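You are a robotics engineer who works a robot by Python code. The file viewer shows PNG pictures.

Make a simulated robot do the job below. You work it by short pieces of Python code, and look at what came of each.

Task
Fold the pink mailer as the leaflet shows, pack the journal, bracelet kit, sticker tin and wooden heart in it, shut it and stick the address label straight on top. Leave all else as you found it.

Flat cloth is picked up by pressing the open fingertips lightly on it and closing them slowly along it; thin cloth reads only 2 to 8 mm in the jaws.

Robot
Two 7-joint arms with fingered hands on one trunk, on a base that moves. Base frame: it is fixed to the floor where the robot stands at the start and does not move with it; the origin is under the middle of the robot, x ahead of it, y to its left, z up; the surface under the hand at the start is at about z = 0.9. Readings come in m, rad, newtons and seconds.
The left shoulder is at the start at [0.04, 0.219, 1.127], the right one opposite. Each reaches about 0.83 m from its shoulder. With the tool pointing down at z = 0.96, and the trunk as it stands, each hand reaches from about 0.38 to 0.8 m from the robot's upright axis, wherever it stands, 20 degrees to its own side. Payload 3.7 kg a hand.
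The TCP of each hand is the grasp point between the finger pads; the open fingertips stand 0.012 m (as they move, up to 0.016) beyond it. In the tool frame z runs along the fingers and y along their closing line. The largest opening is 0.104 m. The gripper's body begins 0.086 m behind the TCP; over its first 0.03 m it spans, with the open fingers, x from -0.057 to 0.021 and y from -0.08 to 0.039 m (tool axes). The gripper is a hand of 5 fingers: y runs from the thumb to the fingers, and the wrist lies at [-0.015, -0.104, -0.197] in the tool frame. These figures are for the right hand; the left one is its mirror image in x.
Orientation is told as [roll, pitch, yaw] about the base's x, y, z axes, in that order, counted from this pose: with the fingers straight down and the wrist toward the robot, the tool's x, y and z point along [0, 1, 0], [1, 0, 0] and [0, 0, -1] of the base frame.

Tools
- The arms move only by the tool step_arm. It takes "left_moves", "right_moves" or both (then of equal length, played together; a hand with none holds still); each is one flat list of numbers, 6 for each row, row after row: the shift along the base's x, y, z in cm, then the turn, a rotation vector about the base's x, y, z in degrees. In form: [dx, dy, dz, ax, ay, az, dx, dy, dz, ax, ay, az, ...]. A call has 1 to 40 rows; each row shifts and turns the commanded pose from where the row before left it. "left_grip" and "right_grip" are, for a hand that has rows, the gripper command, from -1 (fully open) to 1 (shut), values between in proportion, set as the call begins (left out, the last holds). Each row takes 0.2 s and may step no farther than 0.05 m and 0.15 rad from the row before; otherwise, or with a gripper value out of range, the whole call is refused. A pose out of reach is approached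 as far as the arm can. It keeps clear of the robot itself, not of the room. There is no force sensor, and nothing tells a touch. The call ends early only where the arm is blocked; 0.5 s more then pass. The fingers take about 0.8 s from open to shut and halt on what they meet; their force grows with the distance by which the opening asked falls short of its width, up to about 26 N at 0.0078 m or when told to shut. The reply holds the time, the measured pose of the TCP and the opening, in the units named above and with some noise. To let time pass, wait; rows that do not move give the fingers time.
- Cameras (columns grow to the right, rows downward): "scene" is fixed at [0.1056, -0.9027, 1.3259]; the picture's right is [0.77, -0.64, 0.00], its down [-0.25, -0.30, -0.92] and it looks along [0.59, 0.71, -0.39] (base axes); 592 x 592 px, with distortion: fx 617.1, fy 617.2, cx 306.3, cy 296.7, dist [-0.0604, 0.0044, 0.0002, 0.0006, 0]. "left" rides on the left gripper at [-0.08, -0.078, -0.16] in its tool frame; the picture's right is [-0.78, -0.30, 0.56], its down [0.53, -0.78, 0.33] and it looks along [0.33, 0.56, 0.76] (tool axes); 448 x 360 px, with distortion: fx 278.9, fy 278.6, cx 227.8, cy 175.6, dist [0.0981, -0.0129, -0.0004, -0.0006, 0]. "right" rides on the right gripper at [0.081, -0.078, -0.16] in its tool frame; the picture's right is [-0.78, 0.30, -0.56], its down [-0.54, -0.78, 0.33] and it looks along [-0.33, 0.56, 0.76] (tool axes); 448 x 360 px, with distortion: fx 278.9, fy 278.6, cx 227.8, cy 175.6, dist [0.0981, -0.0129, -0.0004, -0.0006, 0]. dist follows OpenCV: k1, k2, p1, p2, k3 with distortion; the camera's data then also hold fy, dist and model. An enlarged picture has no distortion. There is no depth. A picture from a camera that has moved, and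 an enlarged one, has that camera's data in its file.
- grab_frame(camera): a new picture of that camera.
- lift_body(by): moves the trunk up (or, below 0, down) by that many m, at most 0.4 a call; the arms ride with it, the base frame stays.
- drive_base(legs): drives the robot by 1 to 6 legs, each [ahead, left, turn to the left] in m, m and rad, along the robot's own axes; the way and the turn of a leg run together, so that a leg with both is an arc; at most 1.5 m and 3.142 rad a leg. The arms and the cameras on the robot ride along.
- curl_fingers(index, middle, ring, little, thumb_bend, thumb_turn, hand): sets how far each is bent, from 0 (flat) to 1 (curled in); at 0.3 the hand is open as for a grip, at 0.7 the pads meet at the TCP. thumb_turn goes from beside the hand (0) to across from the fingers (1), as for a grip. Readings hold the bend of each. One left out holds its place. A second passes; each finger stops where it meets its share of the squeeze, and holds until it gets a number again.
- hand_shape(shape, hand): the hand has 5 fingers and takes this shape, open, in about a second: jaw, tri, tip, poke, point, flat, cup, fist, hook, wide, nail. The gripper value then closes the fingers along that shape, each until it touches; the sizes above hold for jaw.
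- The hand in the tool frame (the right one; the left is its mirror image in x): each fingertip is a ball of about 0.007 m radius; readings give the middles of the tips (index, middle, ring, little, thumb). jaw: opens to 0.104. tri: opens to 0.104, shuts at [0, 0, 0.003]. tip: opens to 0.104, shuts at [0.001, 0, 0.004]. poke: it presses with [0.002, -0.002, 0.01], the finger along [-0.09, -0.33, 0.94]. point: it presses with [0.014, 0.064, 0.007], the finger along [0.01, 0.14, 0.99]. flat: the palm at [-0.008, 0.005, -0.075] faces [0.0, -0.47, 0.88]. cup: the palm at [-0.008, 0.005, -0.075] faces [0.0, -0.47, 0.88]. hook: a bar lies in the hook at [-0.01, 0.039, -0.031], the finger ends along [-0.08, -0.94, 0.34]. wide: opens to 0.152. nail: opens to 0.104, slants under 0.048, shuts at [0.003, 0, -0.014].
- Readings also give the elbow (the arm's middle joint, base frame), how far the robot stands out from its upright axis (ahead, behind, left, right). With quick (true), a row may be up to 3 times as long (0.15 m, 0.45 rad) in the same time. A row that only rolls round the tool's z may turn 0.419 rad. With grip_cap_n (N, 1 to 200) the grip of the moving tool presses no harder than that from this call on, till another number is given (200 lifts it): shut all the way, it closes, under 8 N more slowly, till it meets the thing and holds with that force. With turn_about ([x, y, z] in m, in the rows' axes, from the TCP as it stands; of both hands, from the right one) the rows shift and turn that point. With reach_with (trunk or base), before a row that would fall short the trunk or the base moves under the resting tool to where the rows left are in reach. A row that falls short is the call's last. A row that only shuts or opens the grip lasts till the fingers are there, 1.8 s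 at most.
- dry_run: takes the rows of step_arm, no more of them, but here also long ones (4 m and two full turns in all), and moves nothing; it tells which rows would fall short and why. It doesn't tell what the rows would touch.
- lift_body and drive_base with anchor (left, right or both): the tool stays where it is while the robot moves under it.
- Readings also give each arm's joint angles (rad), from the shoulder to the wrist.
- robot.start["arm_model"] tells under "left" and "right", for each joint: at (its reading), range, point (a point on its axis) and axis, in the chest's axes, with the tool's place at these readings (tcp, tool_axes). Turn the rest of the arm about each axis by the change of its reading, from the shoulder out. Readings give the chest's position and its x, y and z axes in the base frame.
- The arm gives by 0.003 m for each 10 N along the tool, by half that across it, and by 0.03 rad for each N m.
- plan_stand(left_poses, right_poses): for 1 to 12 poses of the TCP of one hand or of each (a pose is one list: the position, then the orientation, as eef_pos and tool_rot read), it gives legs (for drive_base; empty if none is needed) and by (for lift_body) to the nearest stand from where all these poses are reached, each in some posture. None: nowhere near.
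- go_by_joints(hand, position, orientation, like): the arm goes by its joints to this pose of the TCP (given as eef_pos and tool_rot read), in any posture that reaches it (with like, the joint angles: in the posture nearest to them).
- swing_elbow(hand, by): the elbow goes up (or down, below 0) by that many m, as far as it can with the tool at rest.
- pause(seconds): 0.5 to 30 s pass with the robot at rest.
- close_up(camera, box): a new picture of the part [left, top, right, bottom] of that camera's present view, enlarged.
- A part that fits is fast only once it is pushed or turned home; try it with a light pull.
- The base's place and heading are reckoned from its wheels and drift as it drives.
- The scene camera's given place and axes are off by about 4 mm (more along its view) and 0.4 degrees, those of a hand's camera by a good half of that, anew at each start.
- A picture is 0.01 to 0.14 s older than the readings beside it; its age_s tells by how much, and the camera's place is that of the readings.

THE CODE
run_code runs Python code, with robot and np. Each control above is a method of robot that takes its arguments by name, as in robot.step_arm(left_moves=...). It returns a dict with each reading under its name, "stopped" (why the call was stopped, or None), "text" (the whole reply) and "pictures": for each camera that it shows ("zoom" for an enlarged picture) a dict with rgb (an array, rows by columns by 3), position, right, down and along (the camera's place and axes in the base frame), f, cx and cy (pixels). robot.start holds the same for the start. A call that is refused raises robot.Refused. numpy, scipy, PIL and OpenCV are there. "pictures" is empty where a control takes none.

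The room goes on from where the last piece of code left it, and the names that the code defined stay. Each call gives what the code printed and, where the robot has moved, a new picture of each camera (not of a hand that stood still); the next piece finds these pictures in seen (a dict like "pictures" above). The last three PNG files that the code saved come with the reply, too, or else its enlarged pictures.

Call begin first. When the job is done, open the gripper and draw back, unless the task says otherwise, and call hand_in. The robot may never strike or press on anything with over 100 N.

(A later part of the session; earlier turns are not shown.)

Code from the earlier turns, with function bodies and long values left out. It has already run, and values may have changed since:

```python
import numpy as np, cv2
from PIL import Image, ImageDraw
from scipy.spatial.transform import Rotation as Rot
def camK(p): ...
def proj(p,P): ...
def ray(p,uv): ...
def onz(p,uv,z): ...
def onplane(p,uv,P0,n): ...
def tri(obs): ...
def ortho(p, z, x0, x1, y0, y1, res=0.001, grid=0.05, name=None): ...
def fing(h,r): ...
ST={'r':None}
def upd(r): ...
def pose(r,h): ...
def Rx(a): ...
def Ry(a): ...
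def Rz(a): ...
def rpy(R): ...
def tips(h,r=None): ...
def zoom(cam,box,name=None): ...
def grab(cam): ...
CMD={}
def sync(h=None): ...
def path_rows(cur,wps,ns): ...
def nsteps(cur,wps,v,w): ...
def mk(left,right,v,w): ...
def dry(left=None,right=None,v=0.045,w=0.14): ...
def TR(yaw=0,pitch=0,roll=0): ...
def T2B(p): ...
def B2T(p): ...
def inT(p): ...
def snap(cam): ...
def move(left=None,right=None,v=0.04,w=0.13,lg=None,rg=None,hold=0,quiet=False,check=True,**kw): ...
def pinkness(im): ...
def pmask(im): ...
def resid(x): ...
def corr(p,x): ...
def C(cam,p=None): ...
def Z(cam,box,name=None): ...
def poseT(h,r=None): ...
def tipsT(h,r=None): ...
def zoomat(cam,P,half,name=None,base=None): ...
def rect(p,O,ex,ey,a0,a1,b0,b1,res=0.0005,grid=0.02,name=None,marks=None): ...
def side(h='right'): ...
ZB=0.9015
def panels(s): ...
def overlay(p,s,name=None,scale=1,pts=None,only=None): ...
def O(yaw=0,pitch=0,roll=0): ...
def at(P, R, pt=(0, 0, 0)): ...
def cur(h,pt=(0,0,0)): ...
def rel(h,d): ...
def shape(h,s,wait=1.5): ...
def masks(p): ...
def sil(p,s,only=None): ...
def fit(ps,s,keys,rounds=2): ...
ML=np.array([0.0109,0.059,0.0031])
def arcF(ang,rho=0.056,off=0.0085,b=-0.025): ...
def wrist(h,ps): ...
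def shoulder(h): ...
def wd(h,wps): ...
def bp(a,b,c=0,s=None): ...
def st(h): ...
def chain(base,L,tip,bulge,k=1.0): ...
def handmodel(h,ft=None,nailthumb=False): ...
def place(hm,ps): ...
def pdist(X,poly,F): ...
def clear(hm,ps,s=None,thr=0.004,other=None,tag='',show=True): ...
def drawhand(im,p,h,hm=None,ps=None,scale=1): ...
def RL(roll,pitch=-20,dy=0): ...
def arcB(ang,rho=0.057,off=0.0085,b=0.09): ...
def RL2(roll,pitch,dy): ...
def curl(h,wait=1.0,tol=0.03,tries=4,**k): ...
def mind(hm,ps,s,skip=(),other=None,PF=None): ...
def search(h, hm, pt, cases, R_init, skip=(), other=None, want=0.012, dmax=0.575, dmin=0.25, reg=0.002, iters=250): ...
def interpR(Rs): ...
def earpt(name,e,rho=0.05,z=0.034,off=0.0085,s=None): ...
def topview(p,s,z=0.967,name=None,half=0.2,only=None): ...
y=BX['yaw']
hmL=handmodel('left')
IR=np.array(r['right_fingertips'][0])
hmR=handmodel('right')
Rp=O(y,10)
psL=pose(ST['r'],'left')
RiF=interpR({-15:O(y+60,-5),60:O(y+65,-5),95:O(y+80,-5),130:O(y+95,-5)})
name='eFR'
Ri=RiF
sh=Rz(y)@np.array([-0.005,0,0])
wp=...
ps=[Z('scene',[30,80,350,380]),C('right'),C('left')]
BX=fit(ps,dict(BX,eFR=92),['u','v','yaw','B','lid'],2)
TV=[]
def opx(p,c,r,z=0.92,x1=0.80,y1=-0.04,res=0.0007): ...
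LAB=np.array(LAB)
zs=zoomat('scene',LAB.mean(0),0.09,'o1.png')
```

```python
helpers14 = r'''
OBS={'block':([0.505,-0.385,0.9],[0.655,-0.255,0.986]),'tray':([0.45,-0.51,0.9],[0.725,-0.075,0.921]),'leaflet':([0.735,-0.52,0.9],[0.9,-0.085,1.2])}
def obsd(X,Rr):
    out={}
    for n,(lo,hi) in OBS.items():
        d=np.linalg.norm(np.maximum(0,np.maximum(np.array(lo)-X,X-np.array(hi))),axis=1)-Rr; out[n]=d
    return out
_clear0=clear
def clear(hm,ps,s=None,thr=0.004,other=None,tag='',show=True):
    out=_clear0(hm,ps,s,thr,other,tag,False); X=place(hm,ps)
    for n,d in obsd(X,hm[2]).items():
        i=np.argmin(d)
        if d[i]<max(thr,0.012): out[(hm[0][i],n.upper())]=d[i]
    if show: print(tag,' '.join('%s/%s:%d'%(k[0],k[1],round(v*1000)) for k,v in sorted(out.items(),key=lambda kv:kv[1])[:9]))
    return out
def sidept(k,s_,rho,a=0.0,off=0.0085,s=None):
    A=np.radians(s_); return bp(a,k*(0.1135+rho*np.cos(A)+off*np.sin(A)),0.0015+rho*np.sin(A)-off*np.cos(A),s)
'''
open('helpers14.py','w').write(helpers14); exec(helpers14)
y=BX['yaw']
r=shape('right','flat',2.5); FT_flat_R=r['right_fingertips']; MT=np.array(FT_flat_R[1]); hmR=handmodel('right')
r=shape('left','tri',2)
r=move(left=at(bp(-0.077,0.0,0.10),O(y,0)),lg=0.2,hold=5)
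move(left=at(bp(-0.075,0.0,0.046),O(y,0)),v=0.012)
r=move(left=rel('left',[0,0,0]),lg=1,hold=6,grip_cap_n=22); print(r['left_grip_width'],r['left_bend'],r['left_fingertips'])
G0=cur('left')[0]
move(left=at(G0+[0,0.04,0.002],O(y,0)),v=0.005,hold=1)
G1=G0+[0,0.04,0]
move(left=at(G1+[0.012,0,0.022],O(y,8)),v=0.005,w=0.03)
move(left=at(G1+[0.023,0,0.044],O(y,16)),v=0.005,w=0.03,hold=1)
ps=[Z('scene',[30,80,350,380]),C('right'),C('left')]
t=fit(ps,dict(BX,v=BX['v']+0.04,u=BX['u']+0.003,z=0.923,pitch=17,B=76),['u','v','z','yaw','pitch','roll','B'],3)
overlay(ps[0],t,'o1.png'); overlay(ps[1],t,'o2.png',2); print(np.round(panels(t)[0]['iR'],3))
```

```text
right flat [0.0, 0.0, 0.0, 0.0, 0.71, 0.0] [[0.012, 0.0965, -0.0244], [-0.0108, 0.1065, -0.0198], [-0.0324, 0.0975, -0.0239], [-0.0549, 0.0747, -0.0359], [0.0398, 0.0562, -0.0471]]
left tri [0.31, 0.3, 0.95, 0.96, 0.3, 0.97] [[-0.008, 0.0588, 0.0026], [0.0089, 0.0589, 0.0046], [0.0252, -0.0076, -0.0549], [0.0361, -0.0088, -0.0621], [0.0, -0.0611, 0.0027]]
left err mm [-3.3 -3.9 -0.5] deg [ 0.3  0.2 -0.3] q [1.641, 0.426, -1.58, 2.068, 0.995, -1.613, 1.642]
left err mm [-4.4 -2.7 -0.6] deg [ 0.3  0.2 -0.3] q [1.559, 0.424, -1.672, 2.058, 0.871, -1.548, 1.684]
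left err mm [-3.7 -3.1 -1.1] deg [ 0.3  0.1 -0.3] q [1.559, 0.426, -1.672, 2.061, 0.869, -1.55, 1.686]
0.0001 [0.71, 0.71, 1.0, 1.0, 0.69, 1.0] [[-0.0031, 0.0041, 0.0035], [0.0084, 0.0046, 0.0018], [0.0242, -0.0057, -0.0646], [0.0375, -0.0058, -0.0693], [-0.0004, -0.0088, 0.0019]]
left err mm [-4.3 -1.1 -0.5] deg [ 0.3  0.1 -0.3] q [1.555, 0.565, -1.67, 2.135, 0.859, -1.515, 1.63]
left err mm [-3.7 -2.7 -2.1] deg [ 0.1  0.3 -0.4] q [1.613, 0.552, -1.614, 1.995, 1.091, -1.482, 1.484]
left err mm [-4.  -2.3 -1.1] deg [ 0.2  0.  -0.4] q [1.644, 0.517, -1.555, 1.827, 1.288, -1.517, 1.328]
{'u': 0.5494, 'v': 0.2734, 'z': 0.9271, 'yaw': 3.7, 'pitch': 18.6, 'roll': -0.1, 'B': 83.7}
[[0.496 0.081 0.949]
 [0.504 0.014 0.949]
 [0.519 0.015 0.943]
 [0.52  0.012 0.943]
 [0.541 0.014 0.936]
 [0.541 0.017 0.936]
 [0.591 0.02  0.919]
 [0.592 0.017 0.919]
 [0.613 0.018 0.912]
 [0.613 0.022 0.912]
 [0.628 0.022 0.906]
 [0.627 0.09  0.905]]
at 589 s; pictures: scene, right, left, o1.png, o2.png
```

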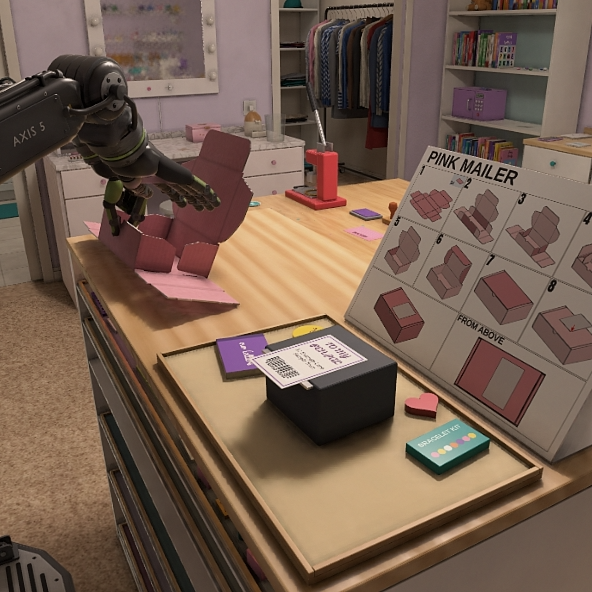

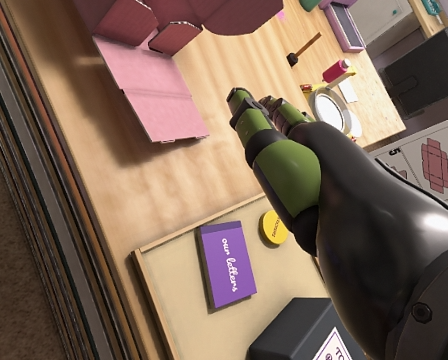

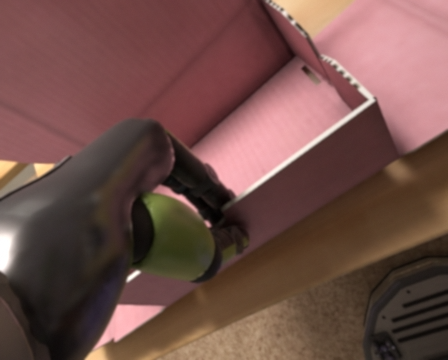

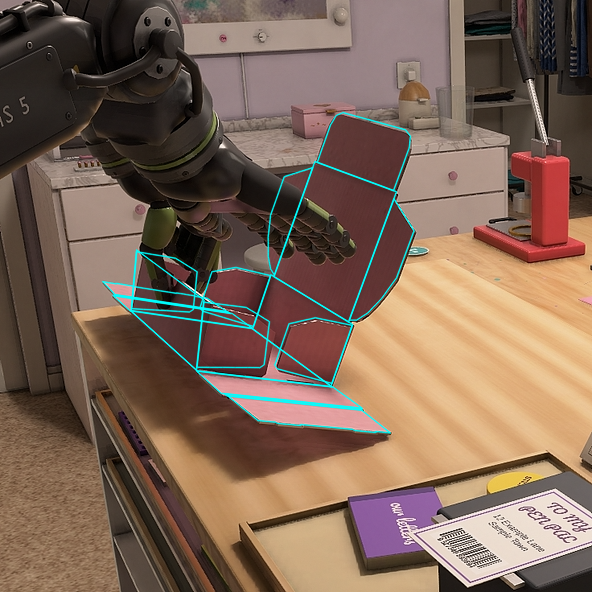

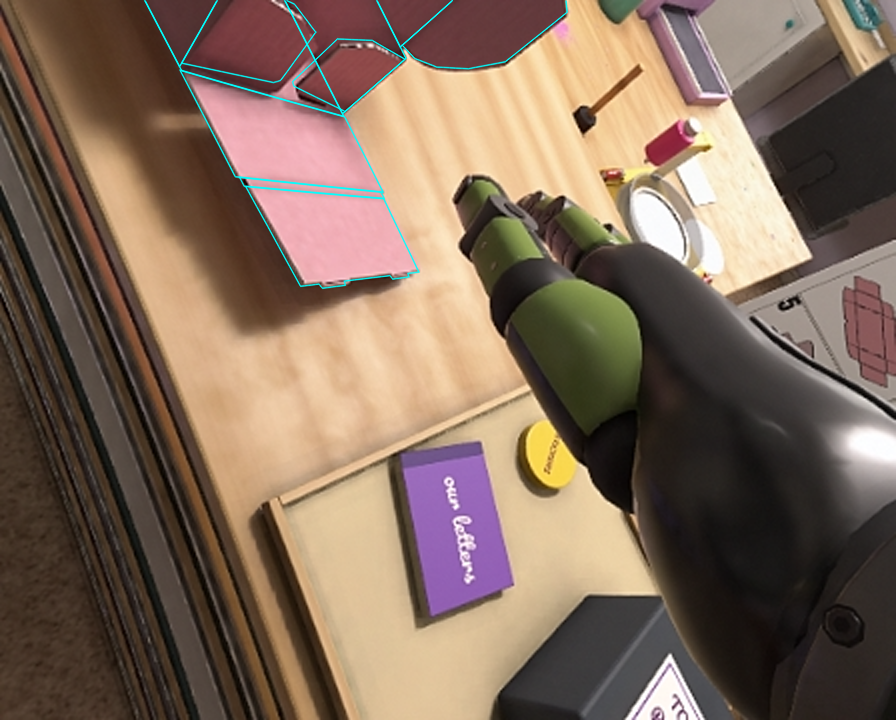

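```python
Rf=O(85,-17)
wp=[at([0.51,-0.03,1.0],O(75,-10),MT),at([0.518,-0.02,0.93],Rf,MT),at([0.52,-0.005,0.912],Rf,MT),at([0.52,0.042,0.912],Rf,MT)]
hmL=handmodel('left'); psL=pose(ST['r'],'left')
for w in wp: clear(hmR,w,t,0.008,other=(hmL,psL)); wd('right',w)
move(right=wp[:2],v=0.02); move(right=wp[2:],v=0.008)
move(left=at(G1+[0.012,0,0.022],O(y,8)),v=0.005,w=0.03)
move(left=at(G1+[0,0,-0.005],O(y,0)),v=0.004,w=0.03,hold=1)
ps=[Z('scene',[30,80,350,380]),C('right'),C('left')]
t=fit(ps,dict(t,z=ZB,pitch=0,roll=0,sR=6,iR=6,F=88),['u','v','yaw','sR','B'],2)
overlay(ps[0],t,'o1.png'); overlay(ps[1],t,'o2.png',2);
```

```text
wrist [ 0.452 -0.261  1.138] d 0.454
 flange/BLOCK:-8
  wrist [ 0.5   -0.273  1.038] d 0.518
 flange/BLOCK:-14 thumb2/TRAY:-2 middleT/table:5 ringT/table:7 indexT/table:7
  wrist [ 0.502 -0.258  1.02 ] d 0.517
 ring2/iR:-2 ringT/iR:2 thumb1/TRAY:4 middle2/iR:5 middleT/table:5 ringT/table:7 indexT/table:7 middle1/iR:8 flange/BLOCK:8
  wrist [ 0.502 -0.211  1.02 ] d 0.497
right err mm [ 1.9  0.1 -1.4] deg [ 0.1 -0.1 -0.3] q [1.281, 1.124, -1.625, 1.264, 2.56, -1.182, -1.723]
right err mm [2.1 0.7 1. ] deg [-0.  -0.1 -0.4] q [1.23, 1.068, -1.592, 1.393, 2.492, -1.019, -1.616]
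left err mm [-2.6 -0.7 -0.2] deg [ 0.1  0.1 -0.5] q [1.599, 0.555, -1.611, 2.0, 1.077, -1.485, 1.484]
left err mm [-3.3 -2.3  2.9] deg [ 0.1 -0.2 -0.3] q [1.543, 0.562, -1.679, 2.133, 0.833, -1.51, 1.639]
{'u': 0.5456, 'v': 0.2654, 'yaw': -1.8, 'sR': 11.0, 'B': 84.4}
at 597 s; pictures: scene, right, left, o1.png, o2.png
```

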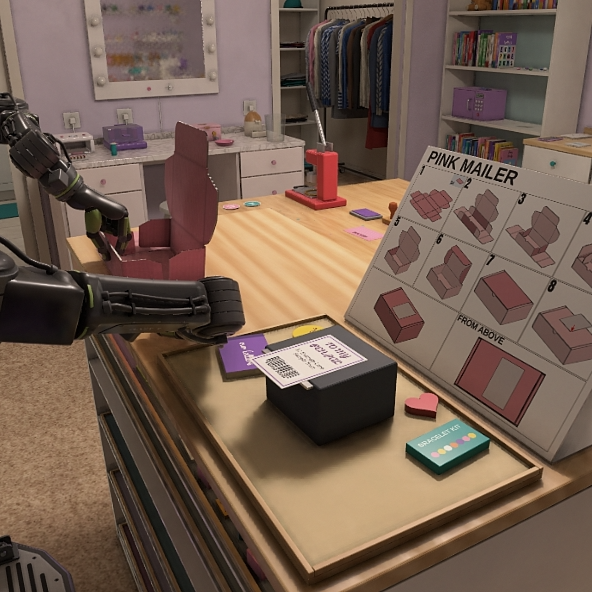

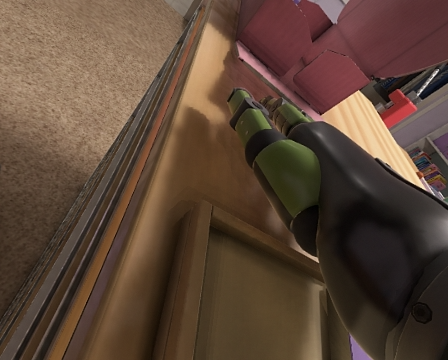

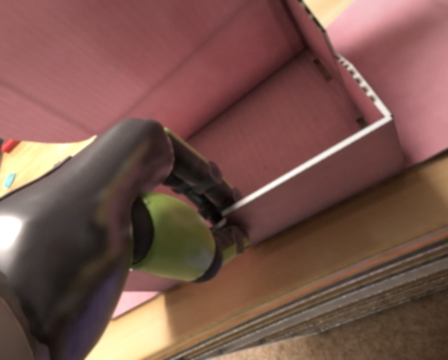

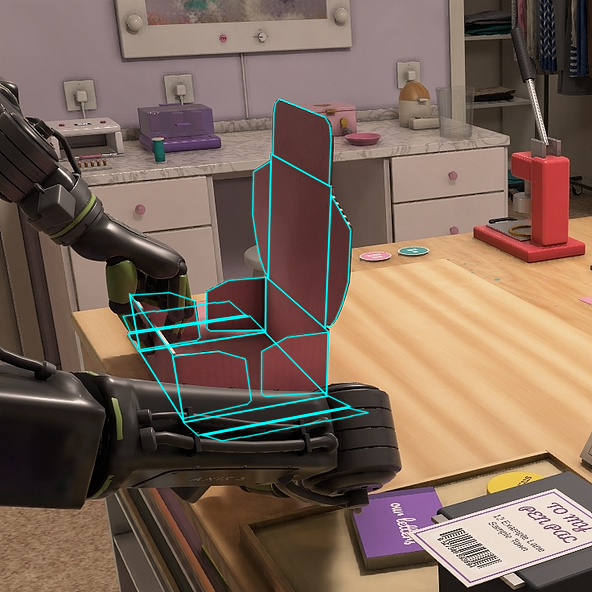

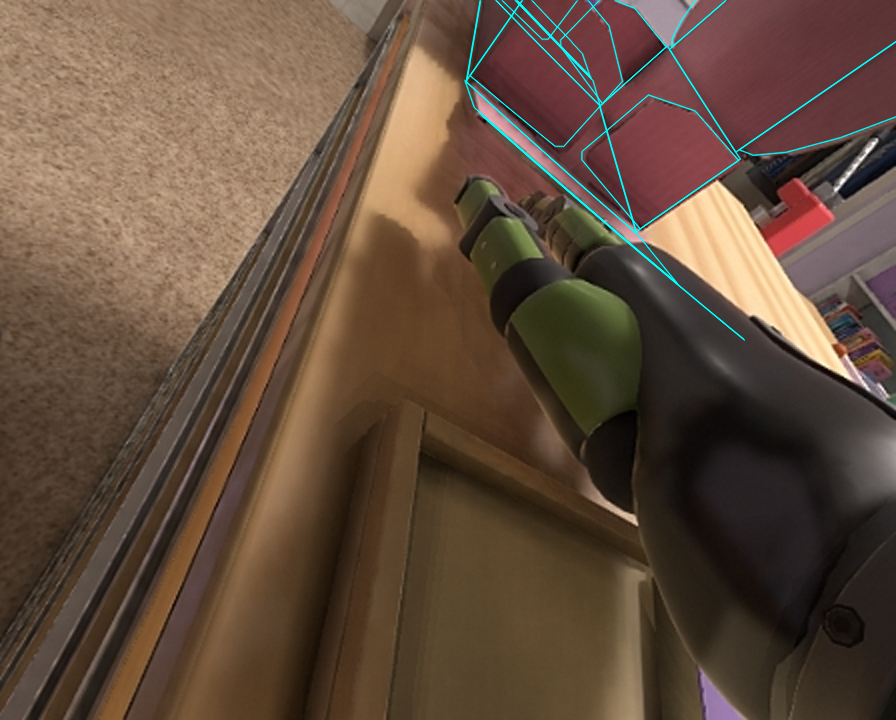

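```python
helpers15 = r'''
def safe(h,wps,hm=None,margin=0.003,n=4):
    # room obstacles and table along the whole way
    hm=hm or handmodel(h); wps=wps if isinstance(wps,list) else [wps]; prev=CMD[h]; worst=(1,None)
    for k,w in enumerate(wps):
        rv=Rot.from_matrix(w[1]@prev[1].T).as_rotvec(); m=max(1,int(np.linalg.norm(w[0]-prev[0])/0.02+np.linalg.norm(rv)/0.15))
        for f in np.linspace(0,1,m+1)[1:]:
            ps=(prev[0]+(w[0]-prev[0])*f,Rot.from_rotvec(rv*f).as_matrix()@prev[1]); X=place(hm,ps)
            for nm,d in obsd(X,hm[2]).items():
                i=np.argmin(d)
                if d[i]<worst[0]: worst=(d[i],(k,hm[0][i],nm))
        prev=w
    if worst[0]<margin: raise RuntimeError('too close: %s'%(worst,))
_move0=move
def move(left=None,right=None,guard=True,**k):
    if guard:
        if left is not None: safe('left',left)
        if right is not None: safe('right',right)
    return _move0(left=left,right=right,**k)
'''
open('helpers15.py','w').write(helpers15); exec(helpers15)
z2=zoomat('scene',LAB.mean(0),0.09); Image.fromarray(np.hstack([zs['rgb'],z2['rgb']])).save('o3.png')
BX.update(u=t['u'],v=t['v'],yaw=t['yaw'],B=84,F=88)
y=BX['yaw']
Ri=interpR({10:O(87,-17),50:O(88,-22),100:O(88,-22)})
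move(left=rel('left',[0,0,-0.004]),v=0.002)
move(right=[at(sidept(-1,s_,0.112,-0.02),Ri(s_),MT) for s_ in range(15,61,5)],v=0.006,hold=1); st('right'); st('left')
ps=[Z('scene',[30,80,350,380]),C('right'),C('left')]
overlay(ps[0],dict(BX,sR=52,iR=22),'o1.png'); overlay(ps[1],dict(BX,sR=52,iR=22),'o2.png',2);
```

```text
left err mm [-2.9 -2.4  6.5] deg [ 0.2 -0.4 -0.4] q [1.539, 0.562, -1.679, 2.131, 0.826, -1.506, 1.639]
right err mm [2.2 1.2 0.3] deg [-0.1 -0.2 -0.1] q [1.377, 1.037, -1.6, 1.475, 2.55, -1.047, -1.501]
   tips [[0.4991, 0.0803, 0.9949], [0.4684, 0.035, 1.0004]] [0.0, 0.0, 0.0, 0.0, 0.71, 0.0]
   tips [[0.483, 0.2637, 0.9379], [0.4707, 0.2719, 0.942]] [0.69, 0.7, 1.0, 1.0, 0.69, 1.0]
at 603 s; pictures: scene, right, o3.png, o1.png, o2.png
```

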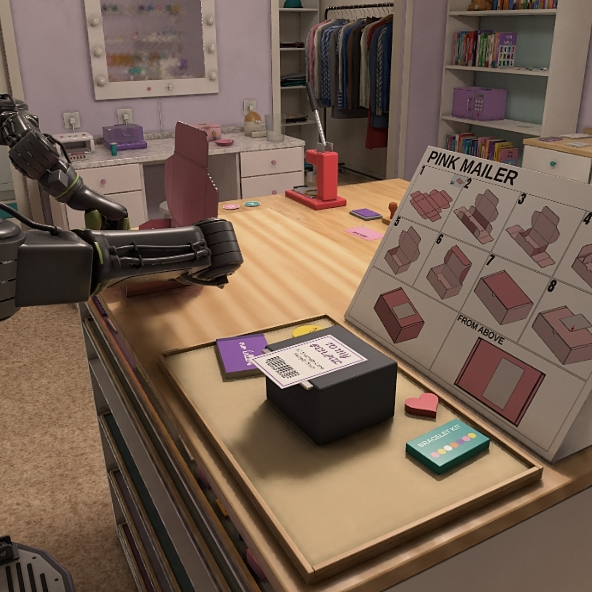

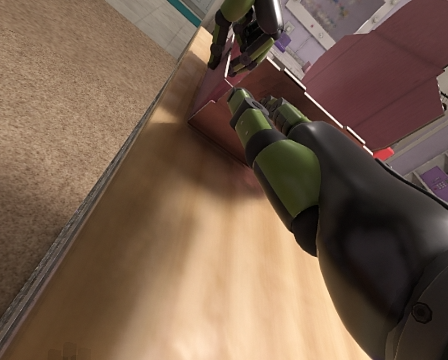

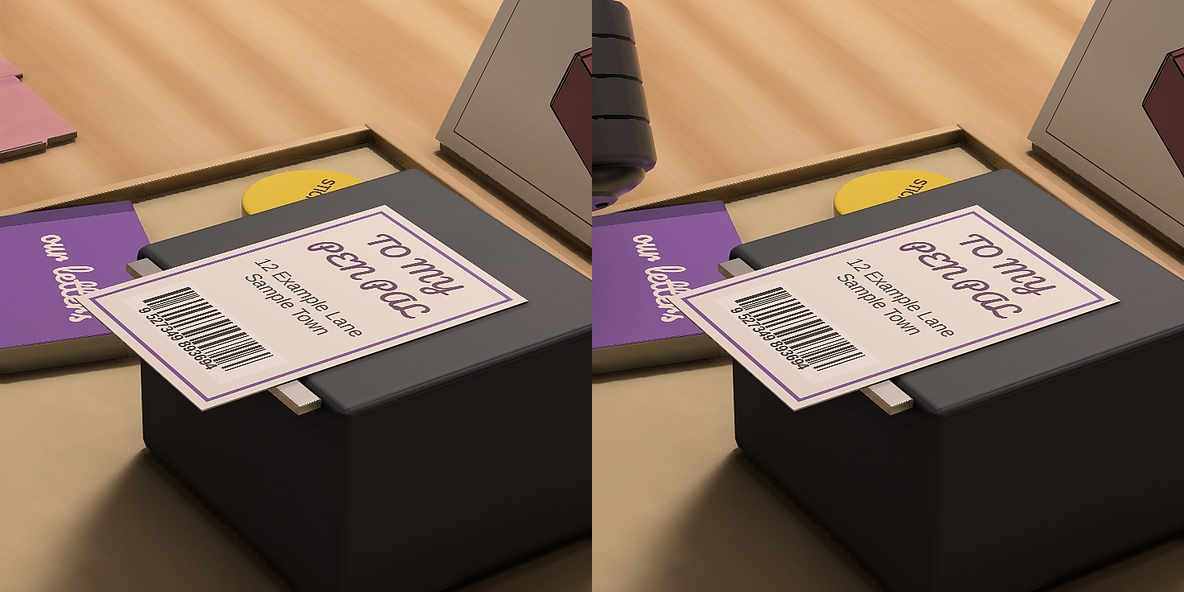

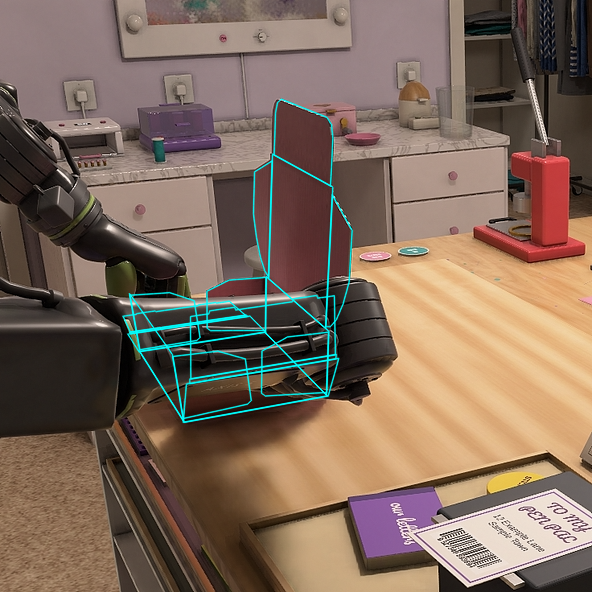

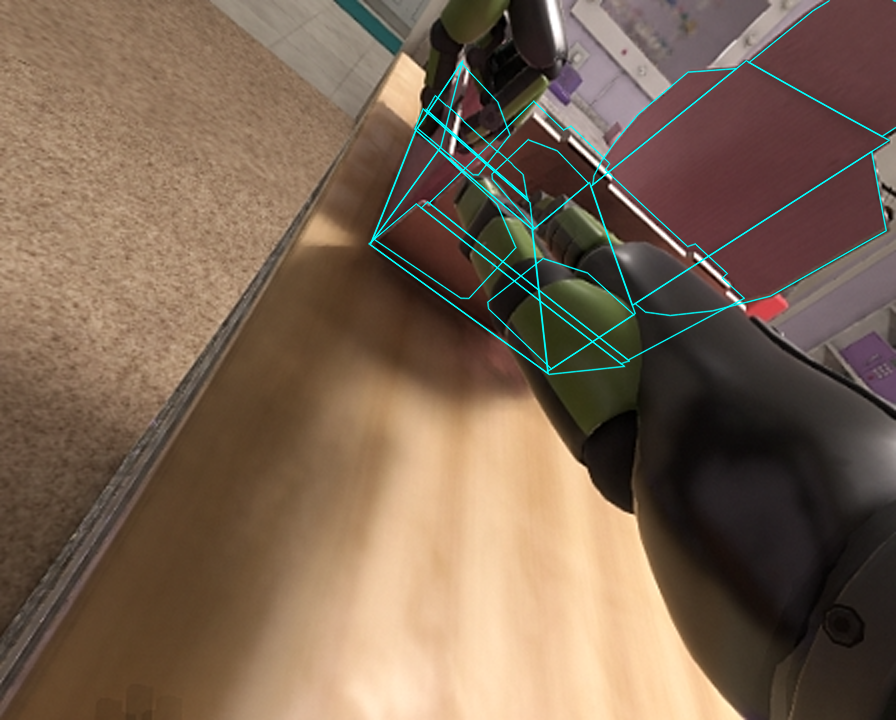

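```python
move(right=[at(sidept(-1,s_,0.114,-0.015),Ri(s_),MT) for s_ in range(65,102,4)],v=0.006,hold=1); st('right'); st('left')
ps=[Z('scene',[30,80,350,380]),C('right'),C('left')]
overlay(ps[0],dict(BX,sR=88,iR=30),'o1.png'); overlay(ps[1],dict(BX,sR=88,iR=30),'o2.png',2);
```

```text
right err mm [2.3 0.  1.3] deg [ 0.  -0.3 -0.2] q [1.468, 0.922, -1.635, 1.571, 2.499, -0.902, -1.314]
   tips [[0.5066, 0.1556, 1.0169], [0.4759, 0.1103, 1.0222]] [0.0, 0.01, 0.0, 0.0, 0.71, 0.0]
   tips [[0.4821, 0.2634, 0.9384], [0.471, 0.2727, 0.9405]] [0.7, 0.71, 1.0, 1.0, 0.69, 1.0]
at 608 s; pictures: scene, right, o1.png, o2.png
```

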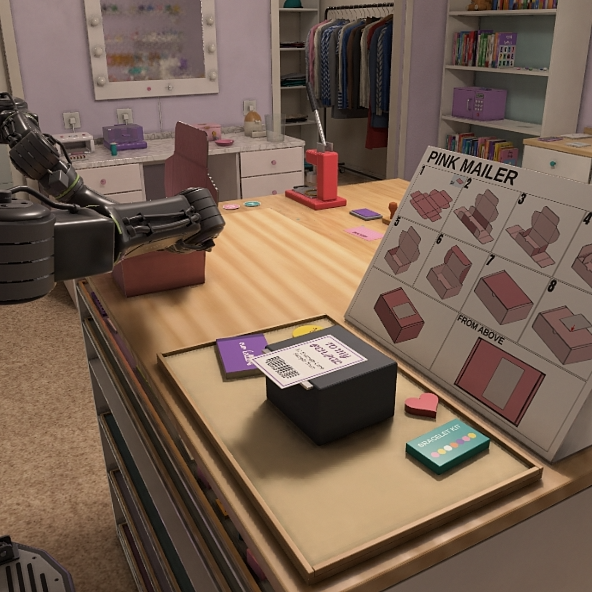

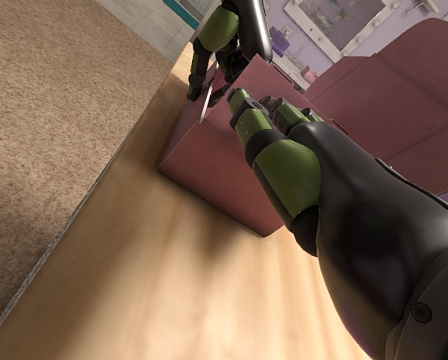

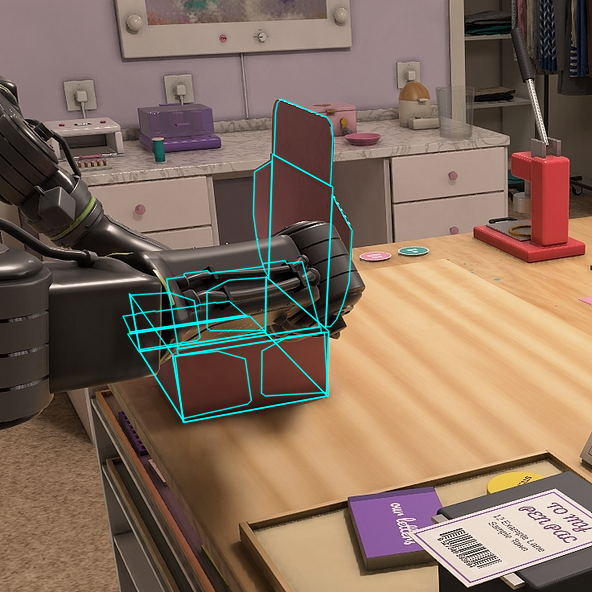

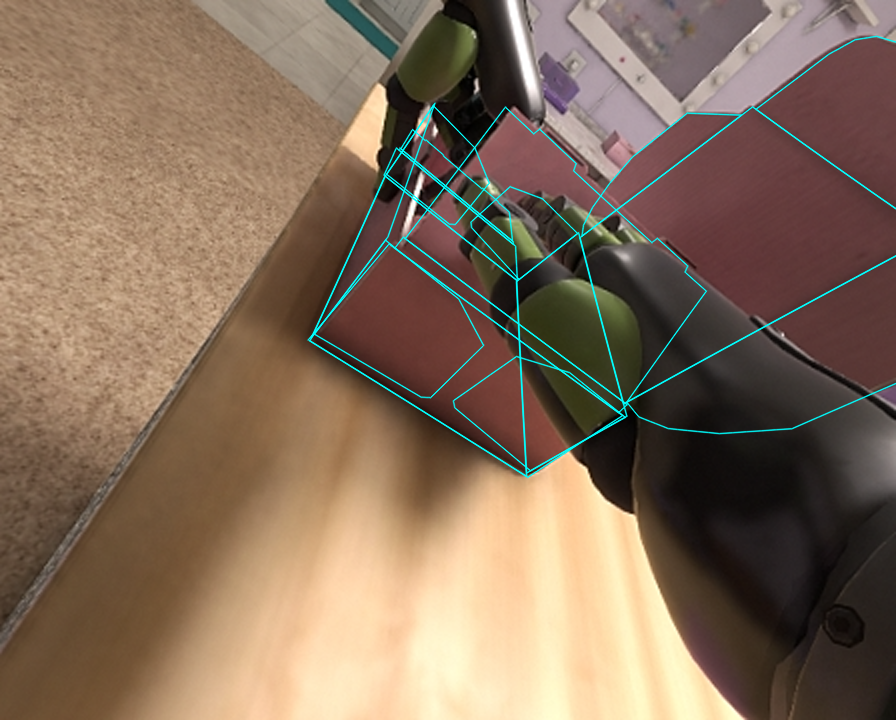

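```python
helpers16 = r'''
def innerpt(k,phi,rho=0.05,a=0.0,off=0.0085,s=None):
    # outer wall upright; strip at phi/2, inner wall at phi
    A=np.radians(phi); x=0.006*np.sin(A/2)+rho*np.sin(A)-off*np.cos(A); z=0.0705+0.006*np.cos(A/2)+rho*np.cos(A)+off*np.sin(A)
    return bp(a,k*(0.1135-x),z,s)
'''
open('helpers16.py','w').write(helpers16); exec(helpers16)
Ri=interpR({30:O(88,-22),90:O(88,-12)})
wp=[at(innerpt(-1,p_,0.048,-0.012),Ri(p_),MT) for p_ in range(35,86,5)]
psL=pose(ST['r'],'left')
for p_,w in list(zip(range(35,86,5),wp))[::2]: clear(hmR,w,dict(BX,sR=90,iR=p_),0.005,other=(hmL,psL),tag=str(p_))
move(right=wp,v=0.005,hold=1); st('right'); st('left')
ps=[Z('scene',[30,80,350,380]),C('right'),C('left')]
overlay(ps[0],dict(BX,sR=90,iR=85),'o1.png'); overlay(ps[1],dict(BX,sR=90,iR=85),'o2.png',2);
```

```text
35 middleT/iR:0
45 middleT/iR:0
55 middleT/iR:0
65 middleT/iR:0
75 middleT/iR:0 ringT/iR:4 indexT/iR:5
85 middleT/iR:0 ringT/iR:3 indexT/iR:3
right err mm [2.5 1.9 0.6] deg [ 0.4 -0.6 -0.4] q [1.559, 0.808, -1.728, 1.592, 2.321, -0.841, -1.107]
   tips [[0.5112, 0.1951, 0.9909], [0.4803, 0.1513, 1.0032]] [0.0, 0.0, 0.0, 0.0, 0.71, 0.0]
   tips [[0.4833, 0.264, 0.9384], [0.4706, 0.2725, 0.9396]] [0.7, 0.71, 1.0, 1.0, 0.69, 1.0]
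at 611 s; pictures: scene, right, o1.png, o2.png
```

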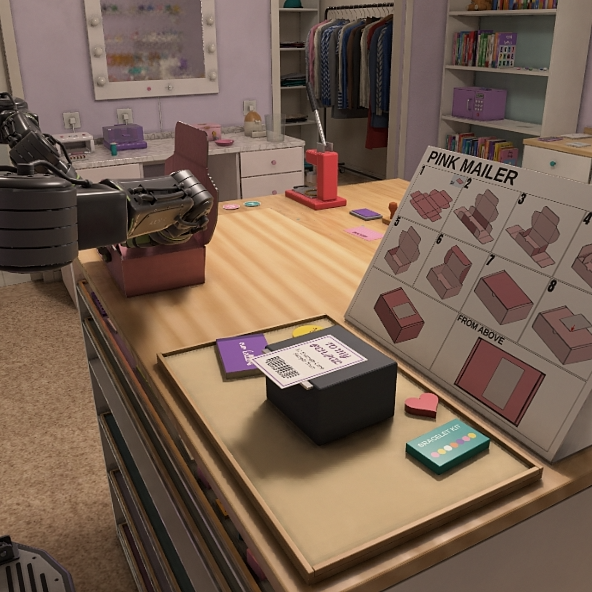

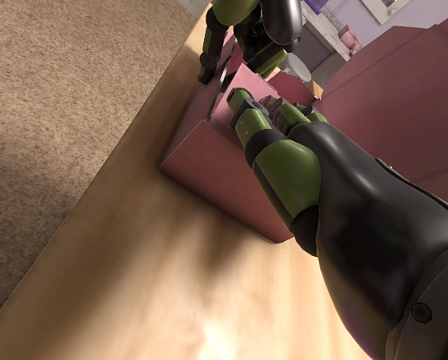

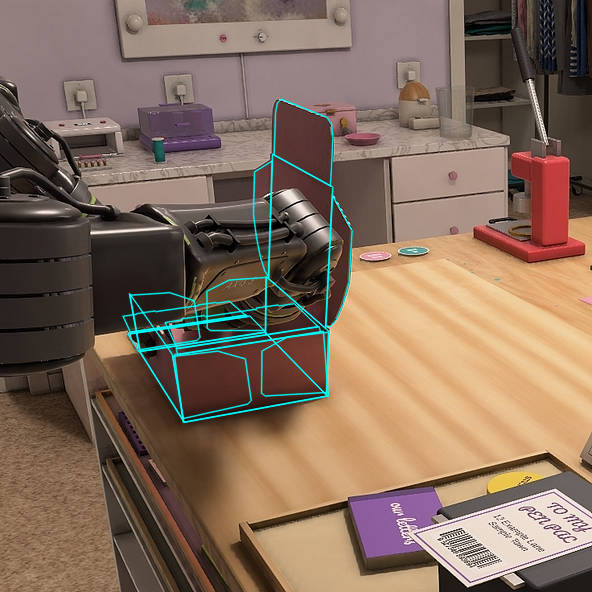

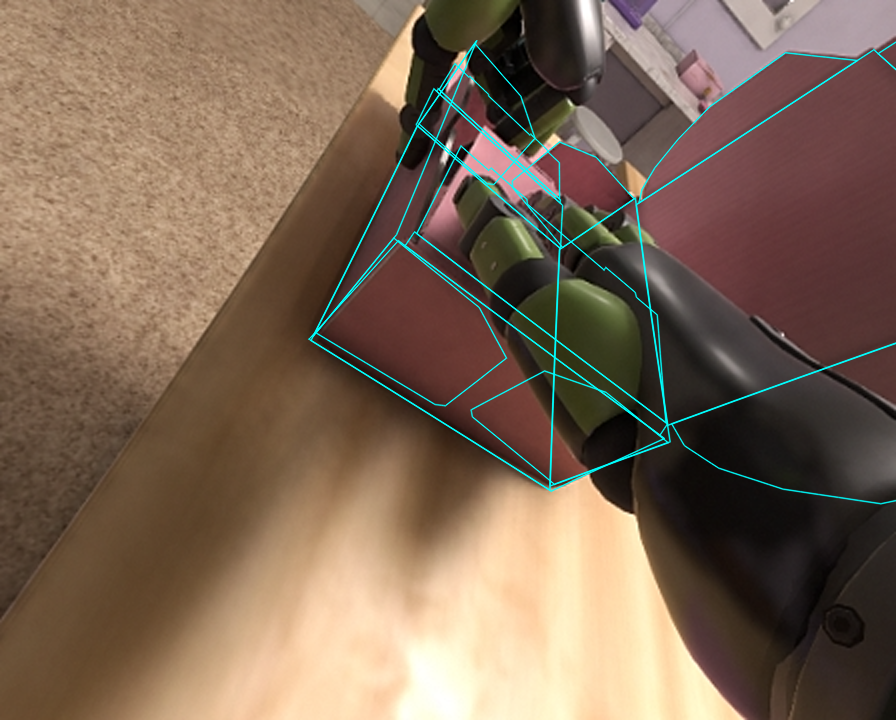

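```python
move(right=[at(innerpt(-1,60,0.05,-0.012),Ri(60),MT),at(innerpt(-1,20,0.055,-0.012),Ri(30),MT),at(sidept(-1,70,0.125,-0.012),Ri(30),MT),at(sidept(-1,55,0.14,-0.012),O(88,-10),MT)],v=0.01)
move(right=at(bp(-0.03,-0.27,0.15),O(80,5)),v=0.02)
r=shape('right','jaw',2.5); 
JAW={}
for g in [-1,-0.6,-0.3,0,0.2,0.4,0.6,0.8]:
    r=move(right=rel('right',[0,0,0]),rg=g,hold=4,quiet=True,grip_cap_n=200); JAW[g]=np.array(r['right_fingertips']); print(g,r['right_grip_width'],r['right_fingertips'])
r=move(right=rel('right',[0,0,0]),rg=-1,hold=6)
ps=[Z('scene',[30,80,350,380]),C('right'),C('left')]
t=fit(ps,dict(BX,sR=62,iR=40),['u','v','yaw','sR','iR'],2)
overlay(ps[0],t,'o1.png'); overlay(ps[1],t,'o2.png',2);
```

```text
right err mm [ 1.5 -0.6  0.6] deg [-0.1  0.  -0.2] q [1.587, 1.047, -1.665, 1.491, 2.365, -1.166, -1.288]
right err mm [2.8 2.5 0.4] deg [-0.3 -0.3 -0.4] q [1.861, 0.942, -1.719, 1.641, 2.107, -1.22, -0.749]
right jaw [0.3, 0.3, 0.3, 0.32, 0.34, 0.97] [[0.0053, 0.0589, 0.0033], [-0.0105, 0.0591, 0.0045], [-0.0285, 0.06, -0.0003], [-0.0427, 0.0573, -0.0188], [-0.0001, -0.0598, 0.001]]
-1 0.0979 [[0.0053, 0.0589, 0.0033], [-0.0105, 0.0591, 0.0045], [-0.0285, 0.06, -0.0003], [-0.0427, 0.0573, -0.0188], [-0.0001, -0.0598, 0.001]]
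-0.6 0.0809 [[0.0061, 0.0489, 0.0035], [-0.0108, 0.0493, 0.0034], [-0.0283, 0.0484, -0.0002], [-0.0422, 0.0488, -0.0153], [-0.0006, -0.0501, 0.0036]]
-0.3 0.0656 [[0.006, 0.0407, 0.0035], [-0.0113, 0.0409, 0.004], [-0.0279, 0.0415, -0.0001], [-0.0422, 0.0425, -0.0128], [0.0, -0.0405, 0.0032]]
0 0.0514 [[0.0062, 0.0331, 0.0042], [-0.0109, 0.0323, 0.0041], [-0.0271, 0.034, 0.0005], [-0.0421, 0.0362, -0.0117], [-0.0004, -0.0342, 0.0024]]
0.2 0.0412 [[0.006, 0.0271, 0.0039], [-0.0107, 0.0283, 0.0037], [-0.027, 0.0292, 0.0001], [-0.0422, 0.0313, -0.0122], [0.0006, -0.0297, 0.0031]]
0.4 0.0309 [[0.0061, 0.0226, 0.0032], [-0.0107, 0.0239, 0.0041], [-0.0265, 0.0229, -0.0003], [-0.0428, 0.0255, -0.0118], [-0.0004, -0.0231, 0.0038]]
0.6 0.0216 [[0.0058, 0.0167, 0.0035], [-0.0115, 0.0161, 0.0029], [-0.0261, 0.0182, 0.0003], [-0.0432, 0.0202, -0.0116], [0.0003, -0.0196, 0.003]]
0.8 0.0105 [[0.0065, 0.0127, 0.004], [-0.011, 0.0131, 0.0041], [-0.0274, 0.0131, -0.0003], [-0.0433, 0.015, -0.0111], [0.0001, -0.0124, 0.0027]]
right err mm [ 1.8  0.5 -0.3] deg [-0.2 -0.3 -0.4] q [1.861, 0.942, -1.719, 1.642, 2.108, -1.22, -0.75]
{'u': 0.545, 'v': 0.2655, 'yaw': -2.0, 'sR': 68.6, 'iR': 32.6}
at 636 s; pictures: scene, right, o1.png, o2.png
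```

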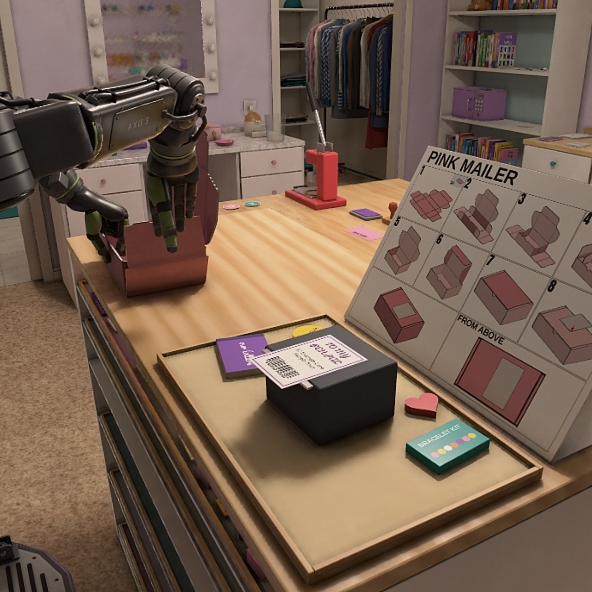

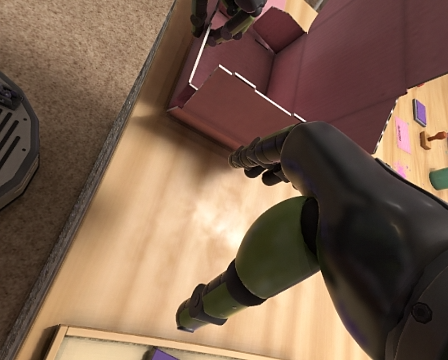

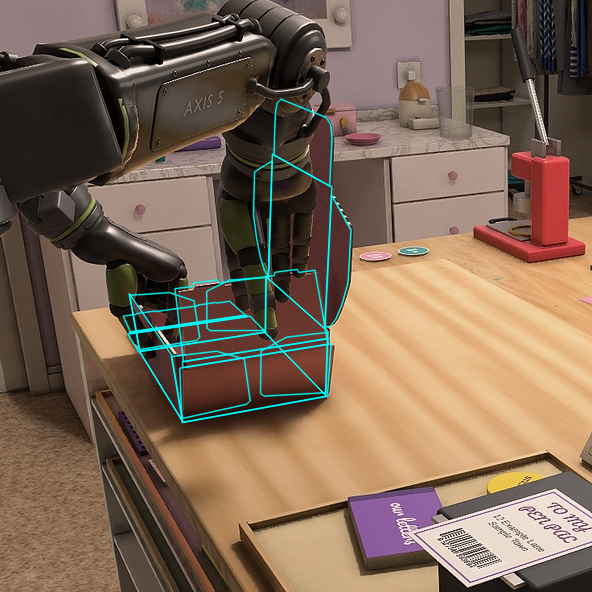

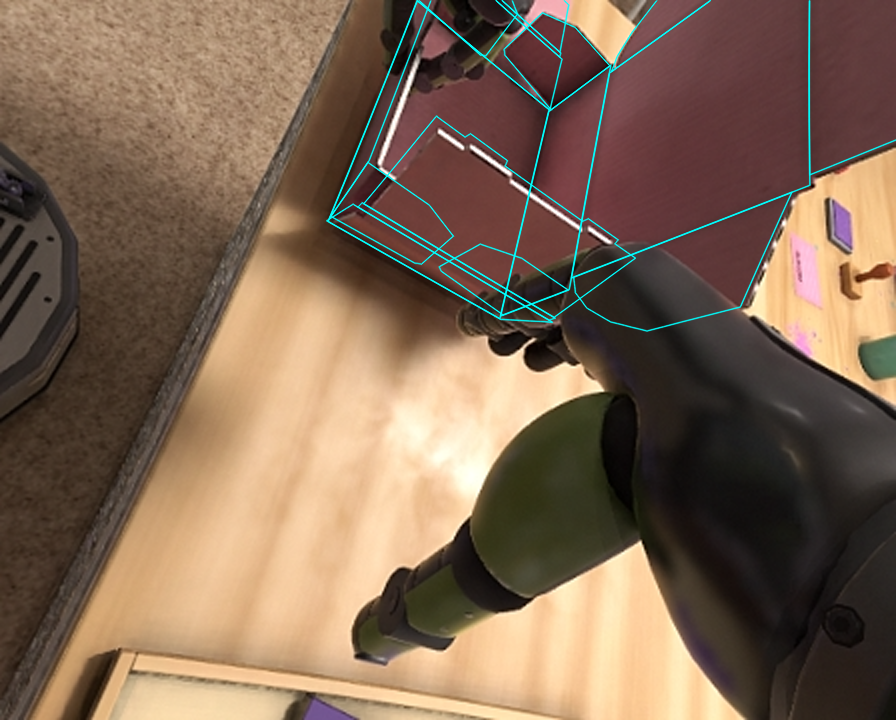

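```python
move(left=rel('left',[0,0,0.007]),v=0.003)
r=move(left=rel('left',[0,0,0]),lg=0.1,hold=5,grip_cap_n=200)
move(left=rel('left',[0,0.01,0.075]),v=0.015)
shape('left','jaw',2); r=move(left=rel('left',[0,0,0]),lg=-1,hold=4); hmL=handmodel('left')
ps=[Z('scene',[30,80,350,380]),C('right'),C('left')]
BX=fit(ps,dict(BX,sR=64,iR=33),['u','v','yaw','B'],2); y=BX['yaw']; Rp=O(y,10)
topview(ps[2],BX,name='o1.png')
move(left=[at(bp(-0.04,0.04,0.10),Rp,ML),at(bp(-0.045,0.04,0.03),Rp,ML),at(bp(-0.056,0.04,0.016),Rp,ML)],v=0.012)
move(left=at(bp(-0.056,0.04,0.0),Rp,ML),v=0.004,hold=1); st('left'); psL=pose(ST['r'],'left')
gs=sorted(JAW); 
def jawft(g): return np.array([[np.interp(g,gs,[JAW[k][i,j] for k in gs]) for j in range(3)] for i in range(5)])
seps=[JAW[k][1,1]-JAW[k][4,1] for k in gs]
def g_of(sep): return float(np.interp(-sep,[-s_ for s_ in seps]+[-0.015],gs+[1.0]))
def rollpose(k,phi,zt,rho,a=-0.012,toff=0.0085):
    Fp=innerpt(k,phi,rho,a); Tp=bp(a,k*(0.1135+toff),zt); d=Fp-Tp; sep=np.linalg.norm(d); pit=-np.degrees(np.arcsin(d[2]/sep))
    R=O(BX['yaw']-90*k,pit); return at((Fp+Tp)/2,R,[0,0,0.0035]),g_of(sep),pit
for phi,zt,rho in [(85,0.048,0.05),(100,0.05,0.05),(115,0.048,0.05),(130,0.042,0.05),(145,0.036,0.048),(160,0.03,0.046),(172,0.028,0.045),(180,0.028,0.045)]:
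    w,g,pit=rollpose(-1,phi,zt,rho); clear(handmodel('right',jawft(min(g,0.8))),w,dict(BX,sR=90,iR=phi),0.004,other=(hmL,psL),tag='%d g=%.2f pitch=%d'%(phi,g,pit)); wd('right',w)
```

```text
left err mm [-4.7 -2.8 -2.6] deg [ 0.2  0.2 -0.1] q [1.571, 0.559, -1.703, 2.135, 0.853, -1.499, 1.655]
left err mm [-4.6 -3.1 -2.4] deg [ 0.2  0.2 -0.1] q [1.571, 0.559, -1.703, 2.135, 0.853, -1.499, 1.655]
left err mm [-3.7 -2.  -2.1] deg [ 0.2  0.2 -0.1] q [1.714, 0.602, -1.583, 2.147, 1.063, -1.562, 1.564]
left jaw [0.3, 0.3, 0.3, 0.31, 0.35, 0.97] [[-0.0068, 0.058, 0.0024], [0.011, 0.059, 0.0042], [0.0281, 0.0598, 0.0001], [0.0429, 0.0567, -0.0189], [0.0006, -0.0591, 0.001]]
left err mm [-4.  -1.9 -2.2] deg [ 0.2  0.2 -0.1] q [1.714, 0.602, -1.581, 2.15, 1.063, -1.564, 1.564]
{'u': 0.5434, 'v': 0.2694, 'yaw': -2.7, 'B': 83.4}
left err mm [-3.8 -3.4 -1.9] deg [ 0.1  0.  -0.4] q [1.529, 0.695, -1.669, 2.231, 0.995, -1.464, 1.531]
left err mm [-0.2 -2.9  8.9] deg [ 0.2 -2.7 -0.3] q [1.545, 0.691, -1.719, 2.243, 0.93, -1.44, 1.569]
   tips [[0.4876, 0.292, 0.912], [0.3725, 0.3045, 0.9288]] [0.3, 0.33, 0.3, 0.31, 0.35, 0.97]
85 g=-0.14 pitch=-32 middleT/iR:-1 indexT/iR:0 thumbT/sR:1 thumbT/eFR:2 ringT/iR:3
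  wrist [ 0.533 -0.018  1.08 ] d 0.471
100 g=-0.03 pitch=-20 middleT/iR:-1 indexT/iR:-1 thumbT/sR:1 thumbT/eFR:3 ringT/iR:3
  wrist [0.534 0.011 1.113] d 0.468
115 g=0.07 pitch=-11 indexT/iR:-1 middleT/iR:-1 thumbT/sR:1 thumbT/eFR:2 ringT/iR:3
  wrist [0.535 0.038 1.131] d 0.469
130 g=0.20 pitch=-5 indexT/iR:-2 middleT/iR:-1 thumbT/sR:1 thumbT/eFR:2 ringT/iR:3
  wrist [0.536 0.054 1.135] d 0.471
145 g=0.37 pitch=-2 indexT/iR:-1 thumbT/sR:0 middleT/iR:0 thumbT/eFR:1 ringT/iR:2
  wrist [0.537 0.06  1.133] d 0.473
160 g=0.56 pitch=-1 middleT/iR:-1 indexT/iR:-1 ringT/iR:1 thumbT/sR:1 thumbT/eFR:3
  wrist [0.536 0.056 1.128] d 0.472
172 g=0.73 pitch=0 indexT/iR:0 middleT/iR:0 thumbT/sR:0 ringT/iR:1 thumbT/eFR:2
  wrist [0.537 0.061 1.13 ] d 0.473
180 g=0.85 pitch=6 thumbT/sR:1 indexT/iR:1 middleT/iR:1 ringT/iR:2 thumbT/eFR:2
  wrist [0.537 0.077 1.137] d 0.476
at 655 s; pictures: scene, left, o1.png
```

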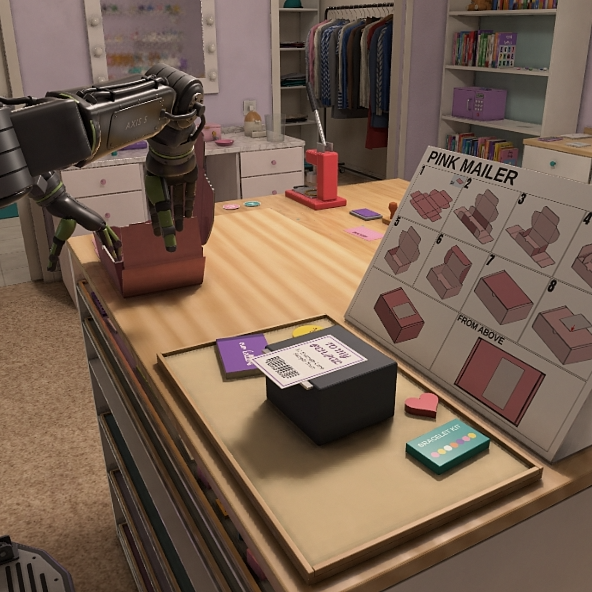

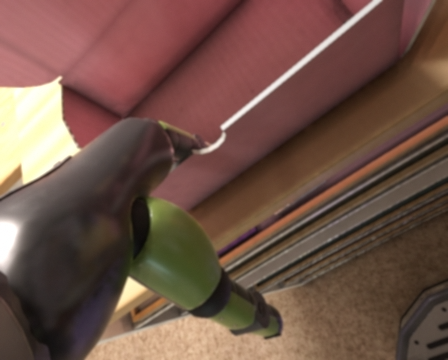

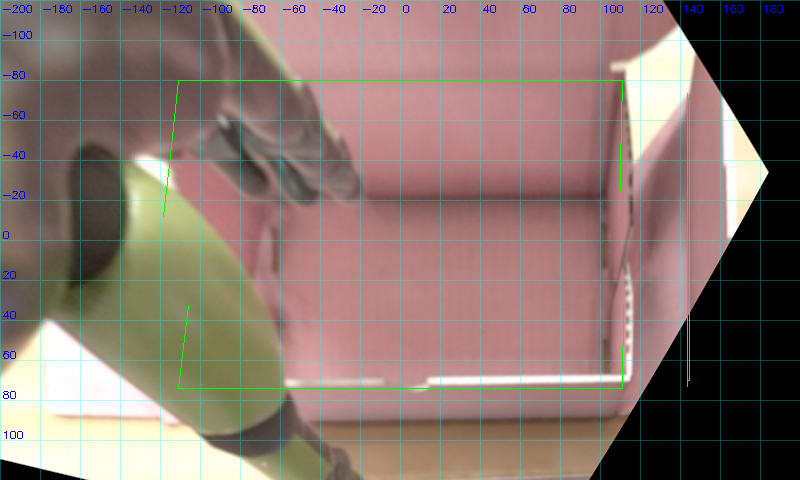

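```python
BX.update(v=0.267,yaw=-2.3); y=BX['yaw']
w85,g85,_=rollpose(-1,85,0.048,0.05)
r=move(right=rel('right',[0,0,0]),rg=g85,hold=3); hmR=handmodel('right'); MF=np.array(r['right_fingertips'][1])
Rr=O(y+90,-30)
wp=[at(innerpt(-1,-50,0.06,-0.001)+[0,0,0.01],Rr,MF)]+[at(innerpt(-1,p_,0.05,-0.001),Rr,MF) for p_ in range(-40,81,10)]
clear(hmR,wp[0],BX,0.01,other=(hmL,psL))
move(right=wp[0],v=0.015); move(right=wp[1:]+[w85],v=0.006,hold=1)
TAB=[(85,0.048,0.05),(100,0.05,0.05),(115,0.048,0.05),(130,0.042,0.05),(145,0.036,0.048),(160,0.03,0.046),(172,0.028,0.045),(180,0.028,0.045)]
def rollstep(h,k,phi,**kw):
    zt=np.interp(phi,[t_[0] for t_ in TAB],[t_[1] for t_ in TAB]); rho=np.interp(phi,[t_[0] for t_ in TAB],[t_[2] for t_ in TAB])
    w,g,pit=rollpose(k,phi,zt,rho,**kw)
    return move(**{h:w,h[0]+'g':g},v=0.005,w=0.06,quiet=True,check=False)
for phi in (92,100,107,115,122,130): r=rollstep('right',-1,phi)
st('right'); st('left'); print(r['right_fingertips'])
ps=[Z('scene',[30,80,350,380]),C('right'),C('left')]
overlay(ps[0],dict(BX,sR=90,iR=130),'o1.png'); overlay(ps[1],dict(BX,sR=90,iR=130),'o2.png',2);
```

```text
right err mm [2.  0.9 0.9] deg [-0.1 -0.4 -0.2] q [1.864, 0.935, -1.73, 1.627, 2.115, -1.218, -0.761]
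 
right err mm [2.4 0.2 0.4] deg [-0.1 -0.1 -0.3] q [1.391, 0.937, -1.48, 1.494, 2.595, -0.995, -1.374]
right err mm [2.4 1.  0.2] deg [ 0.2 -0.3 -0.4] q [1.246, 0.717, -1.395, 1.508, 2.456, -0.784, -1.288]
right err mm [4.5 0.8 0. ] deg [-0.2 -0.6 -0.1] q [1.557, 0.609, -1.693, 1.517, 2.196, -0.81, -0.916]
   tips [[0.525, 0.2039, 0.9467], [0.5285, 0.1488, 0.9422]] [0.55, 0.54, 0.57, 0.58, 0.54, 1.0]
   tips [[0.4883, 0.2917, 0.9126], [0.3721, 0.3048, 0.9287]] [0.31, 0.31, 0.3, 0.3, 0.35, 0.97]
[[0.0061, 0.0277, 0.0036], [-0.0107, 0.0277, 0.0032], [-0.0276, 0.0247, 0.0007], [-0.0429, 0.025, -0.012], [0.0004, -0.0273, 0.0031]]
at 676 s; pictures: scene, right, o1.png, o2.png
```

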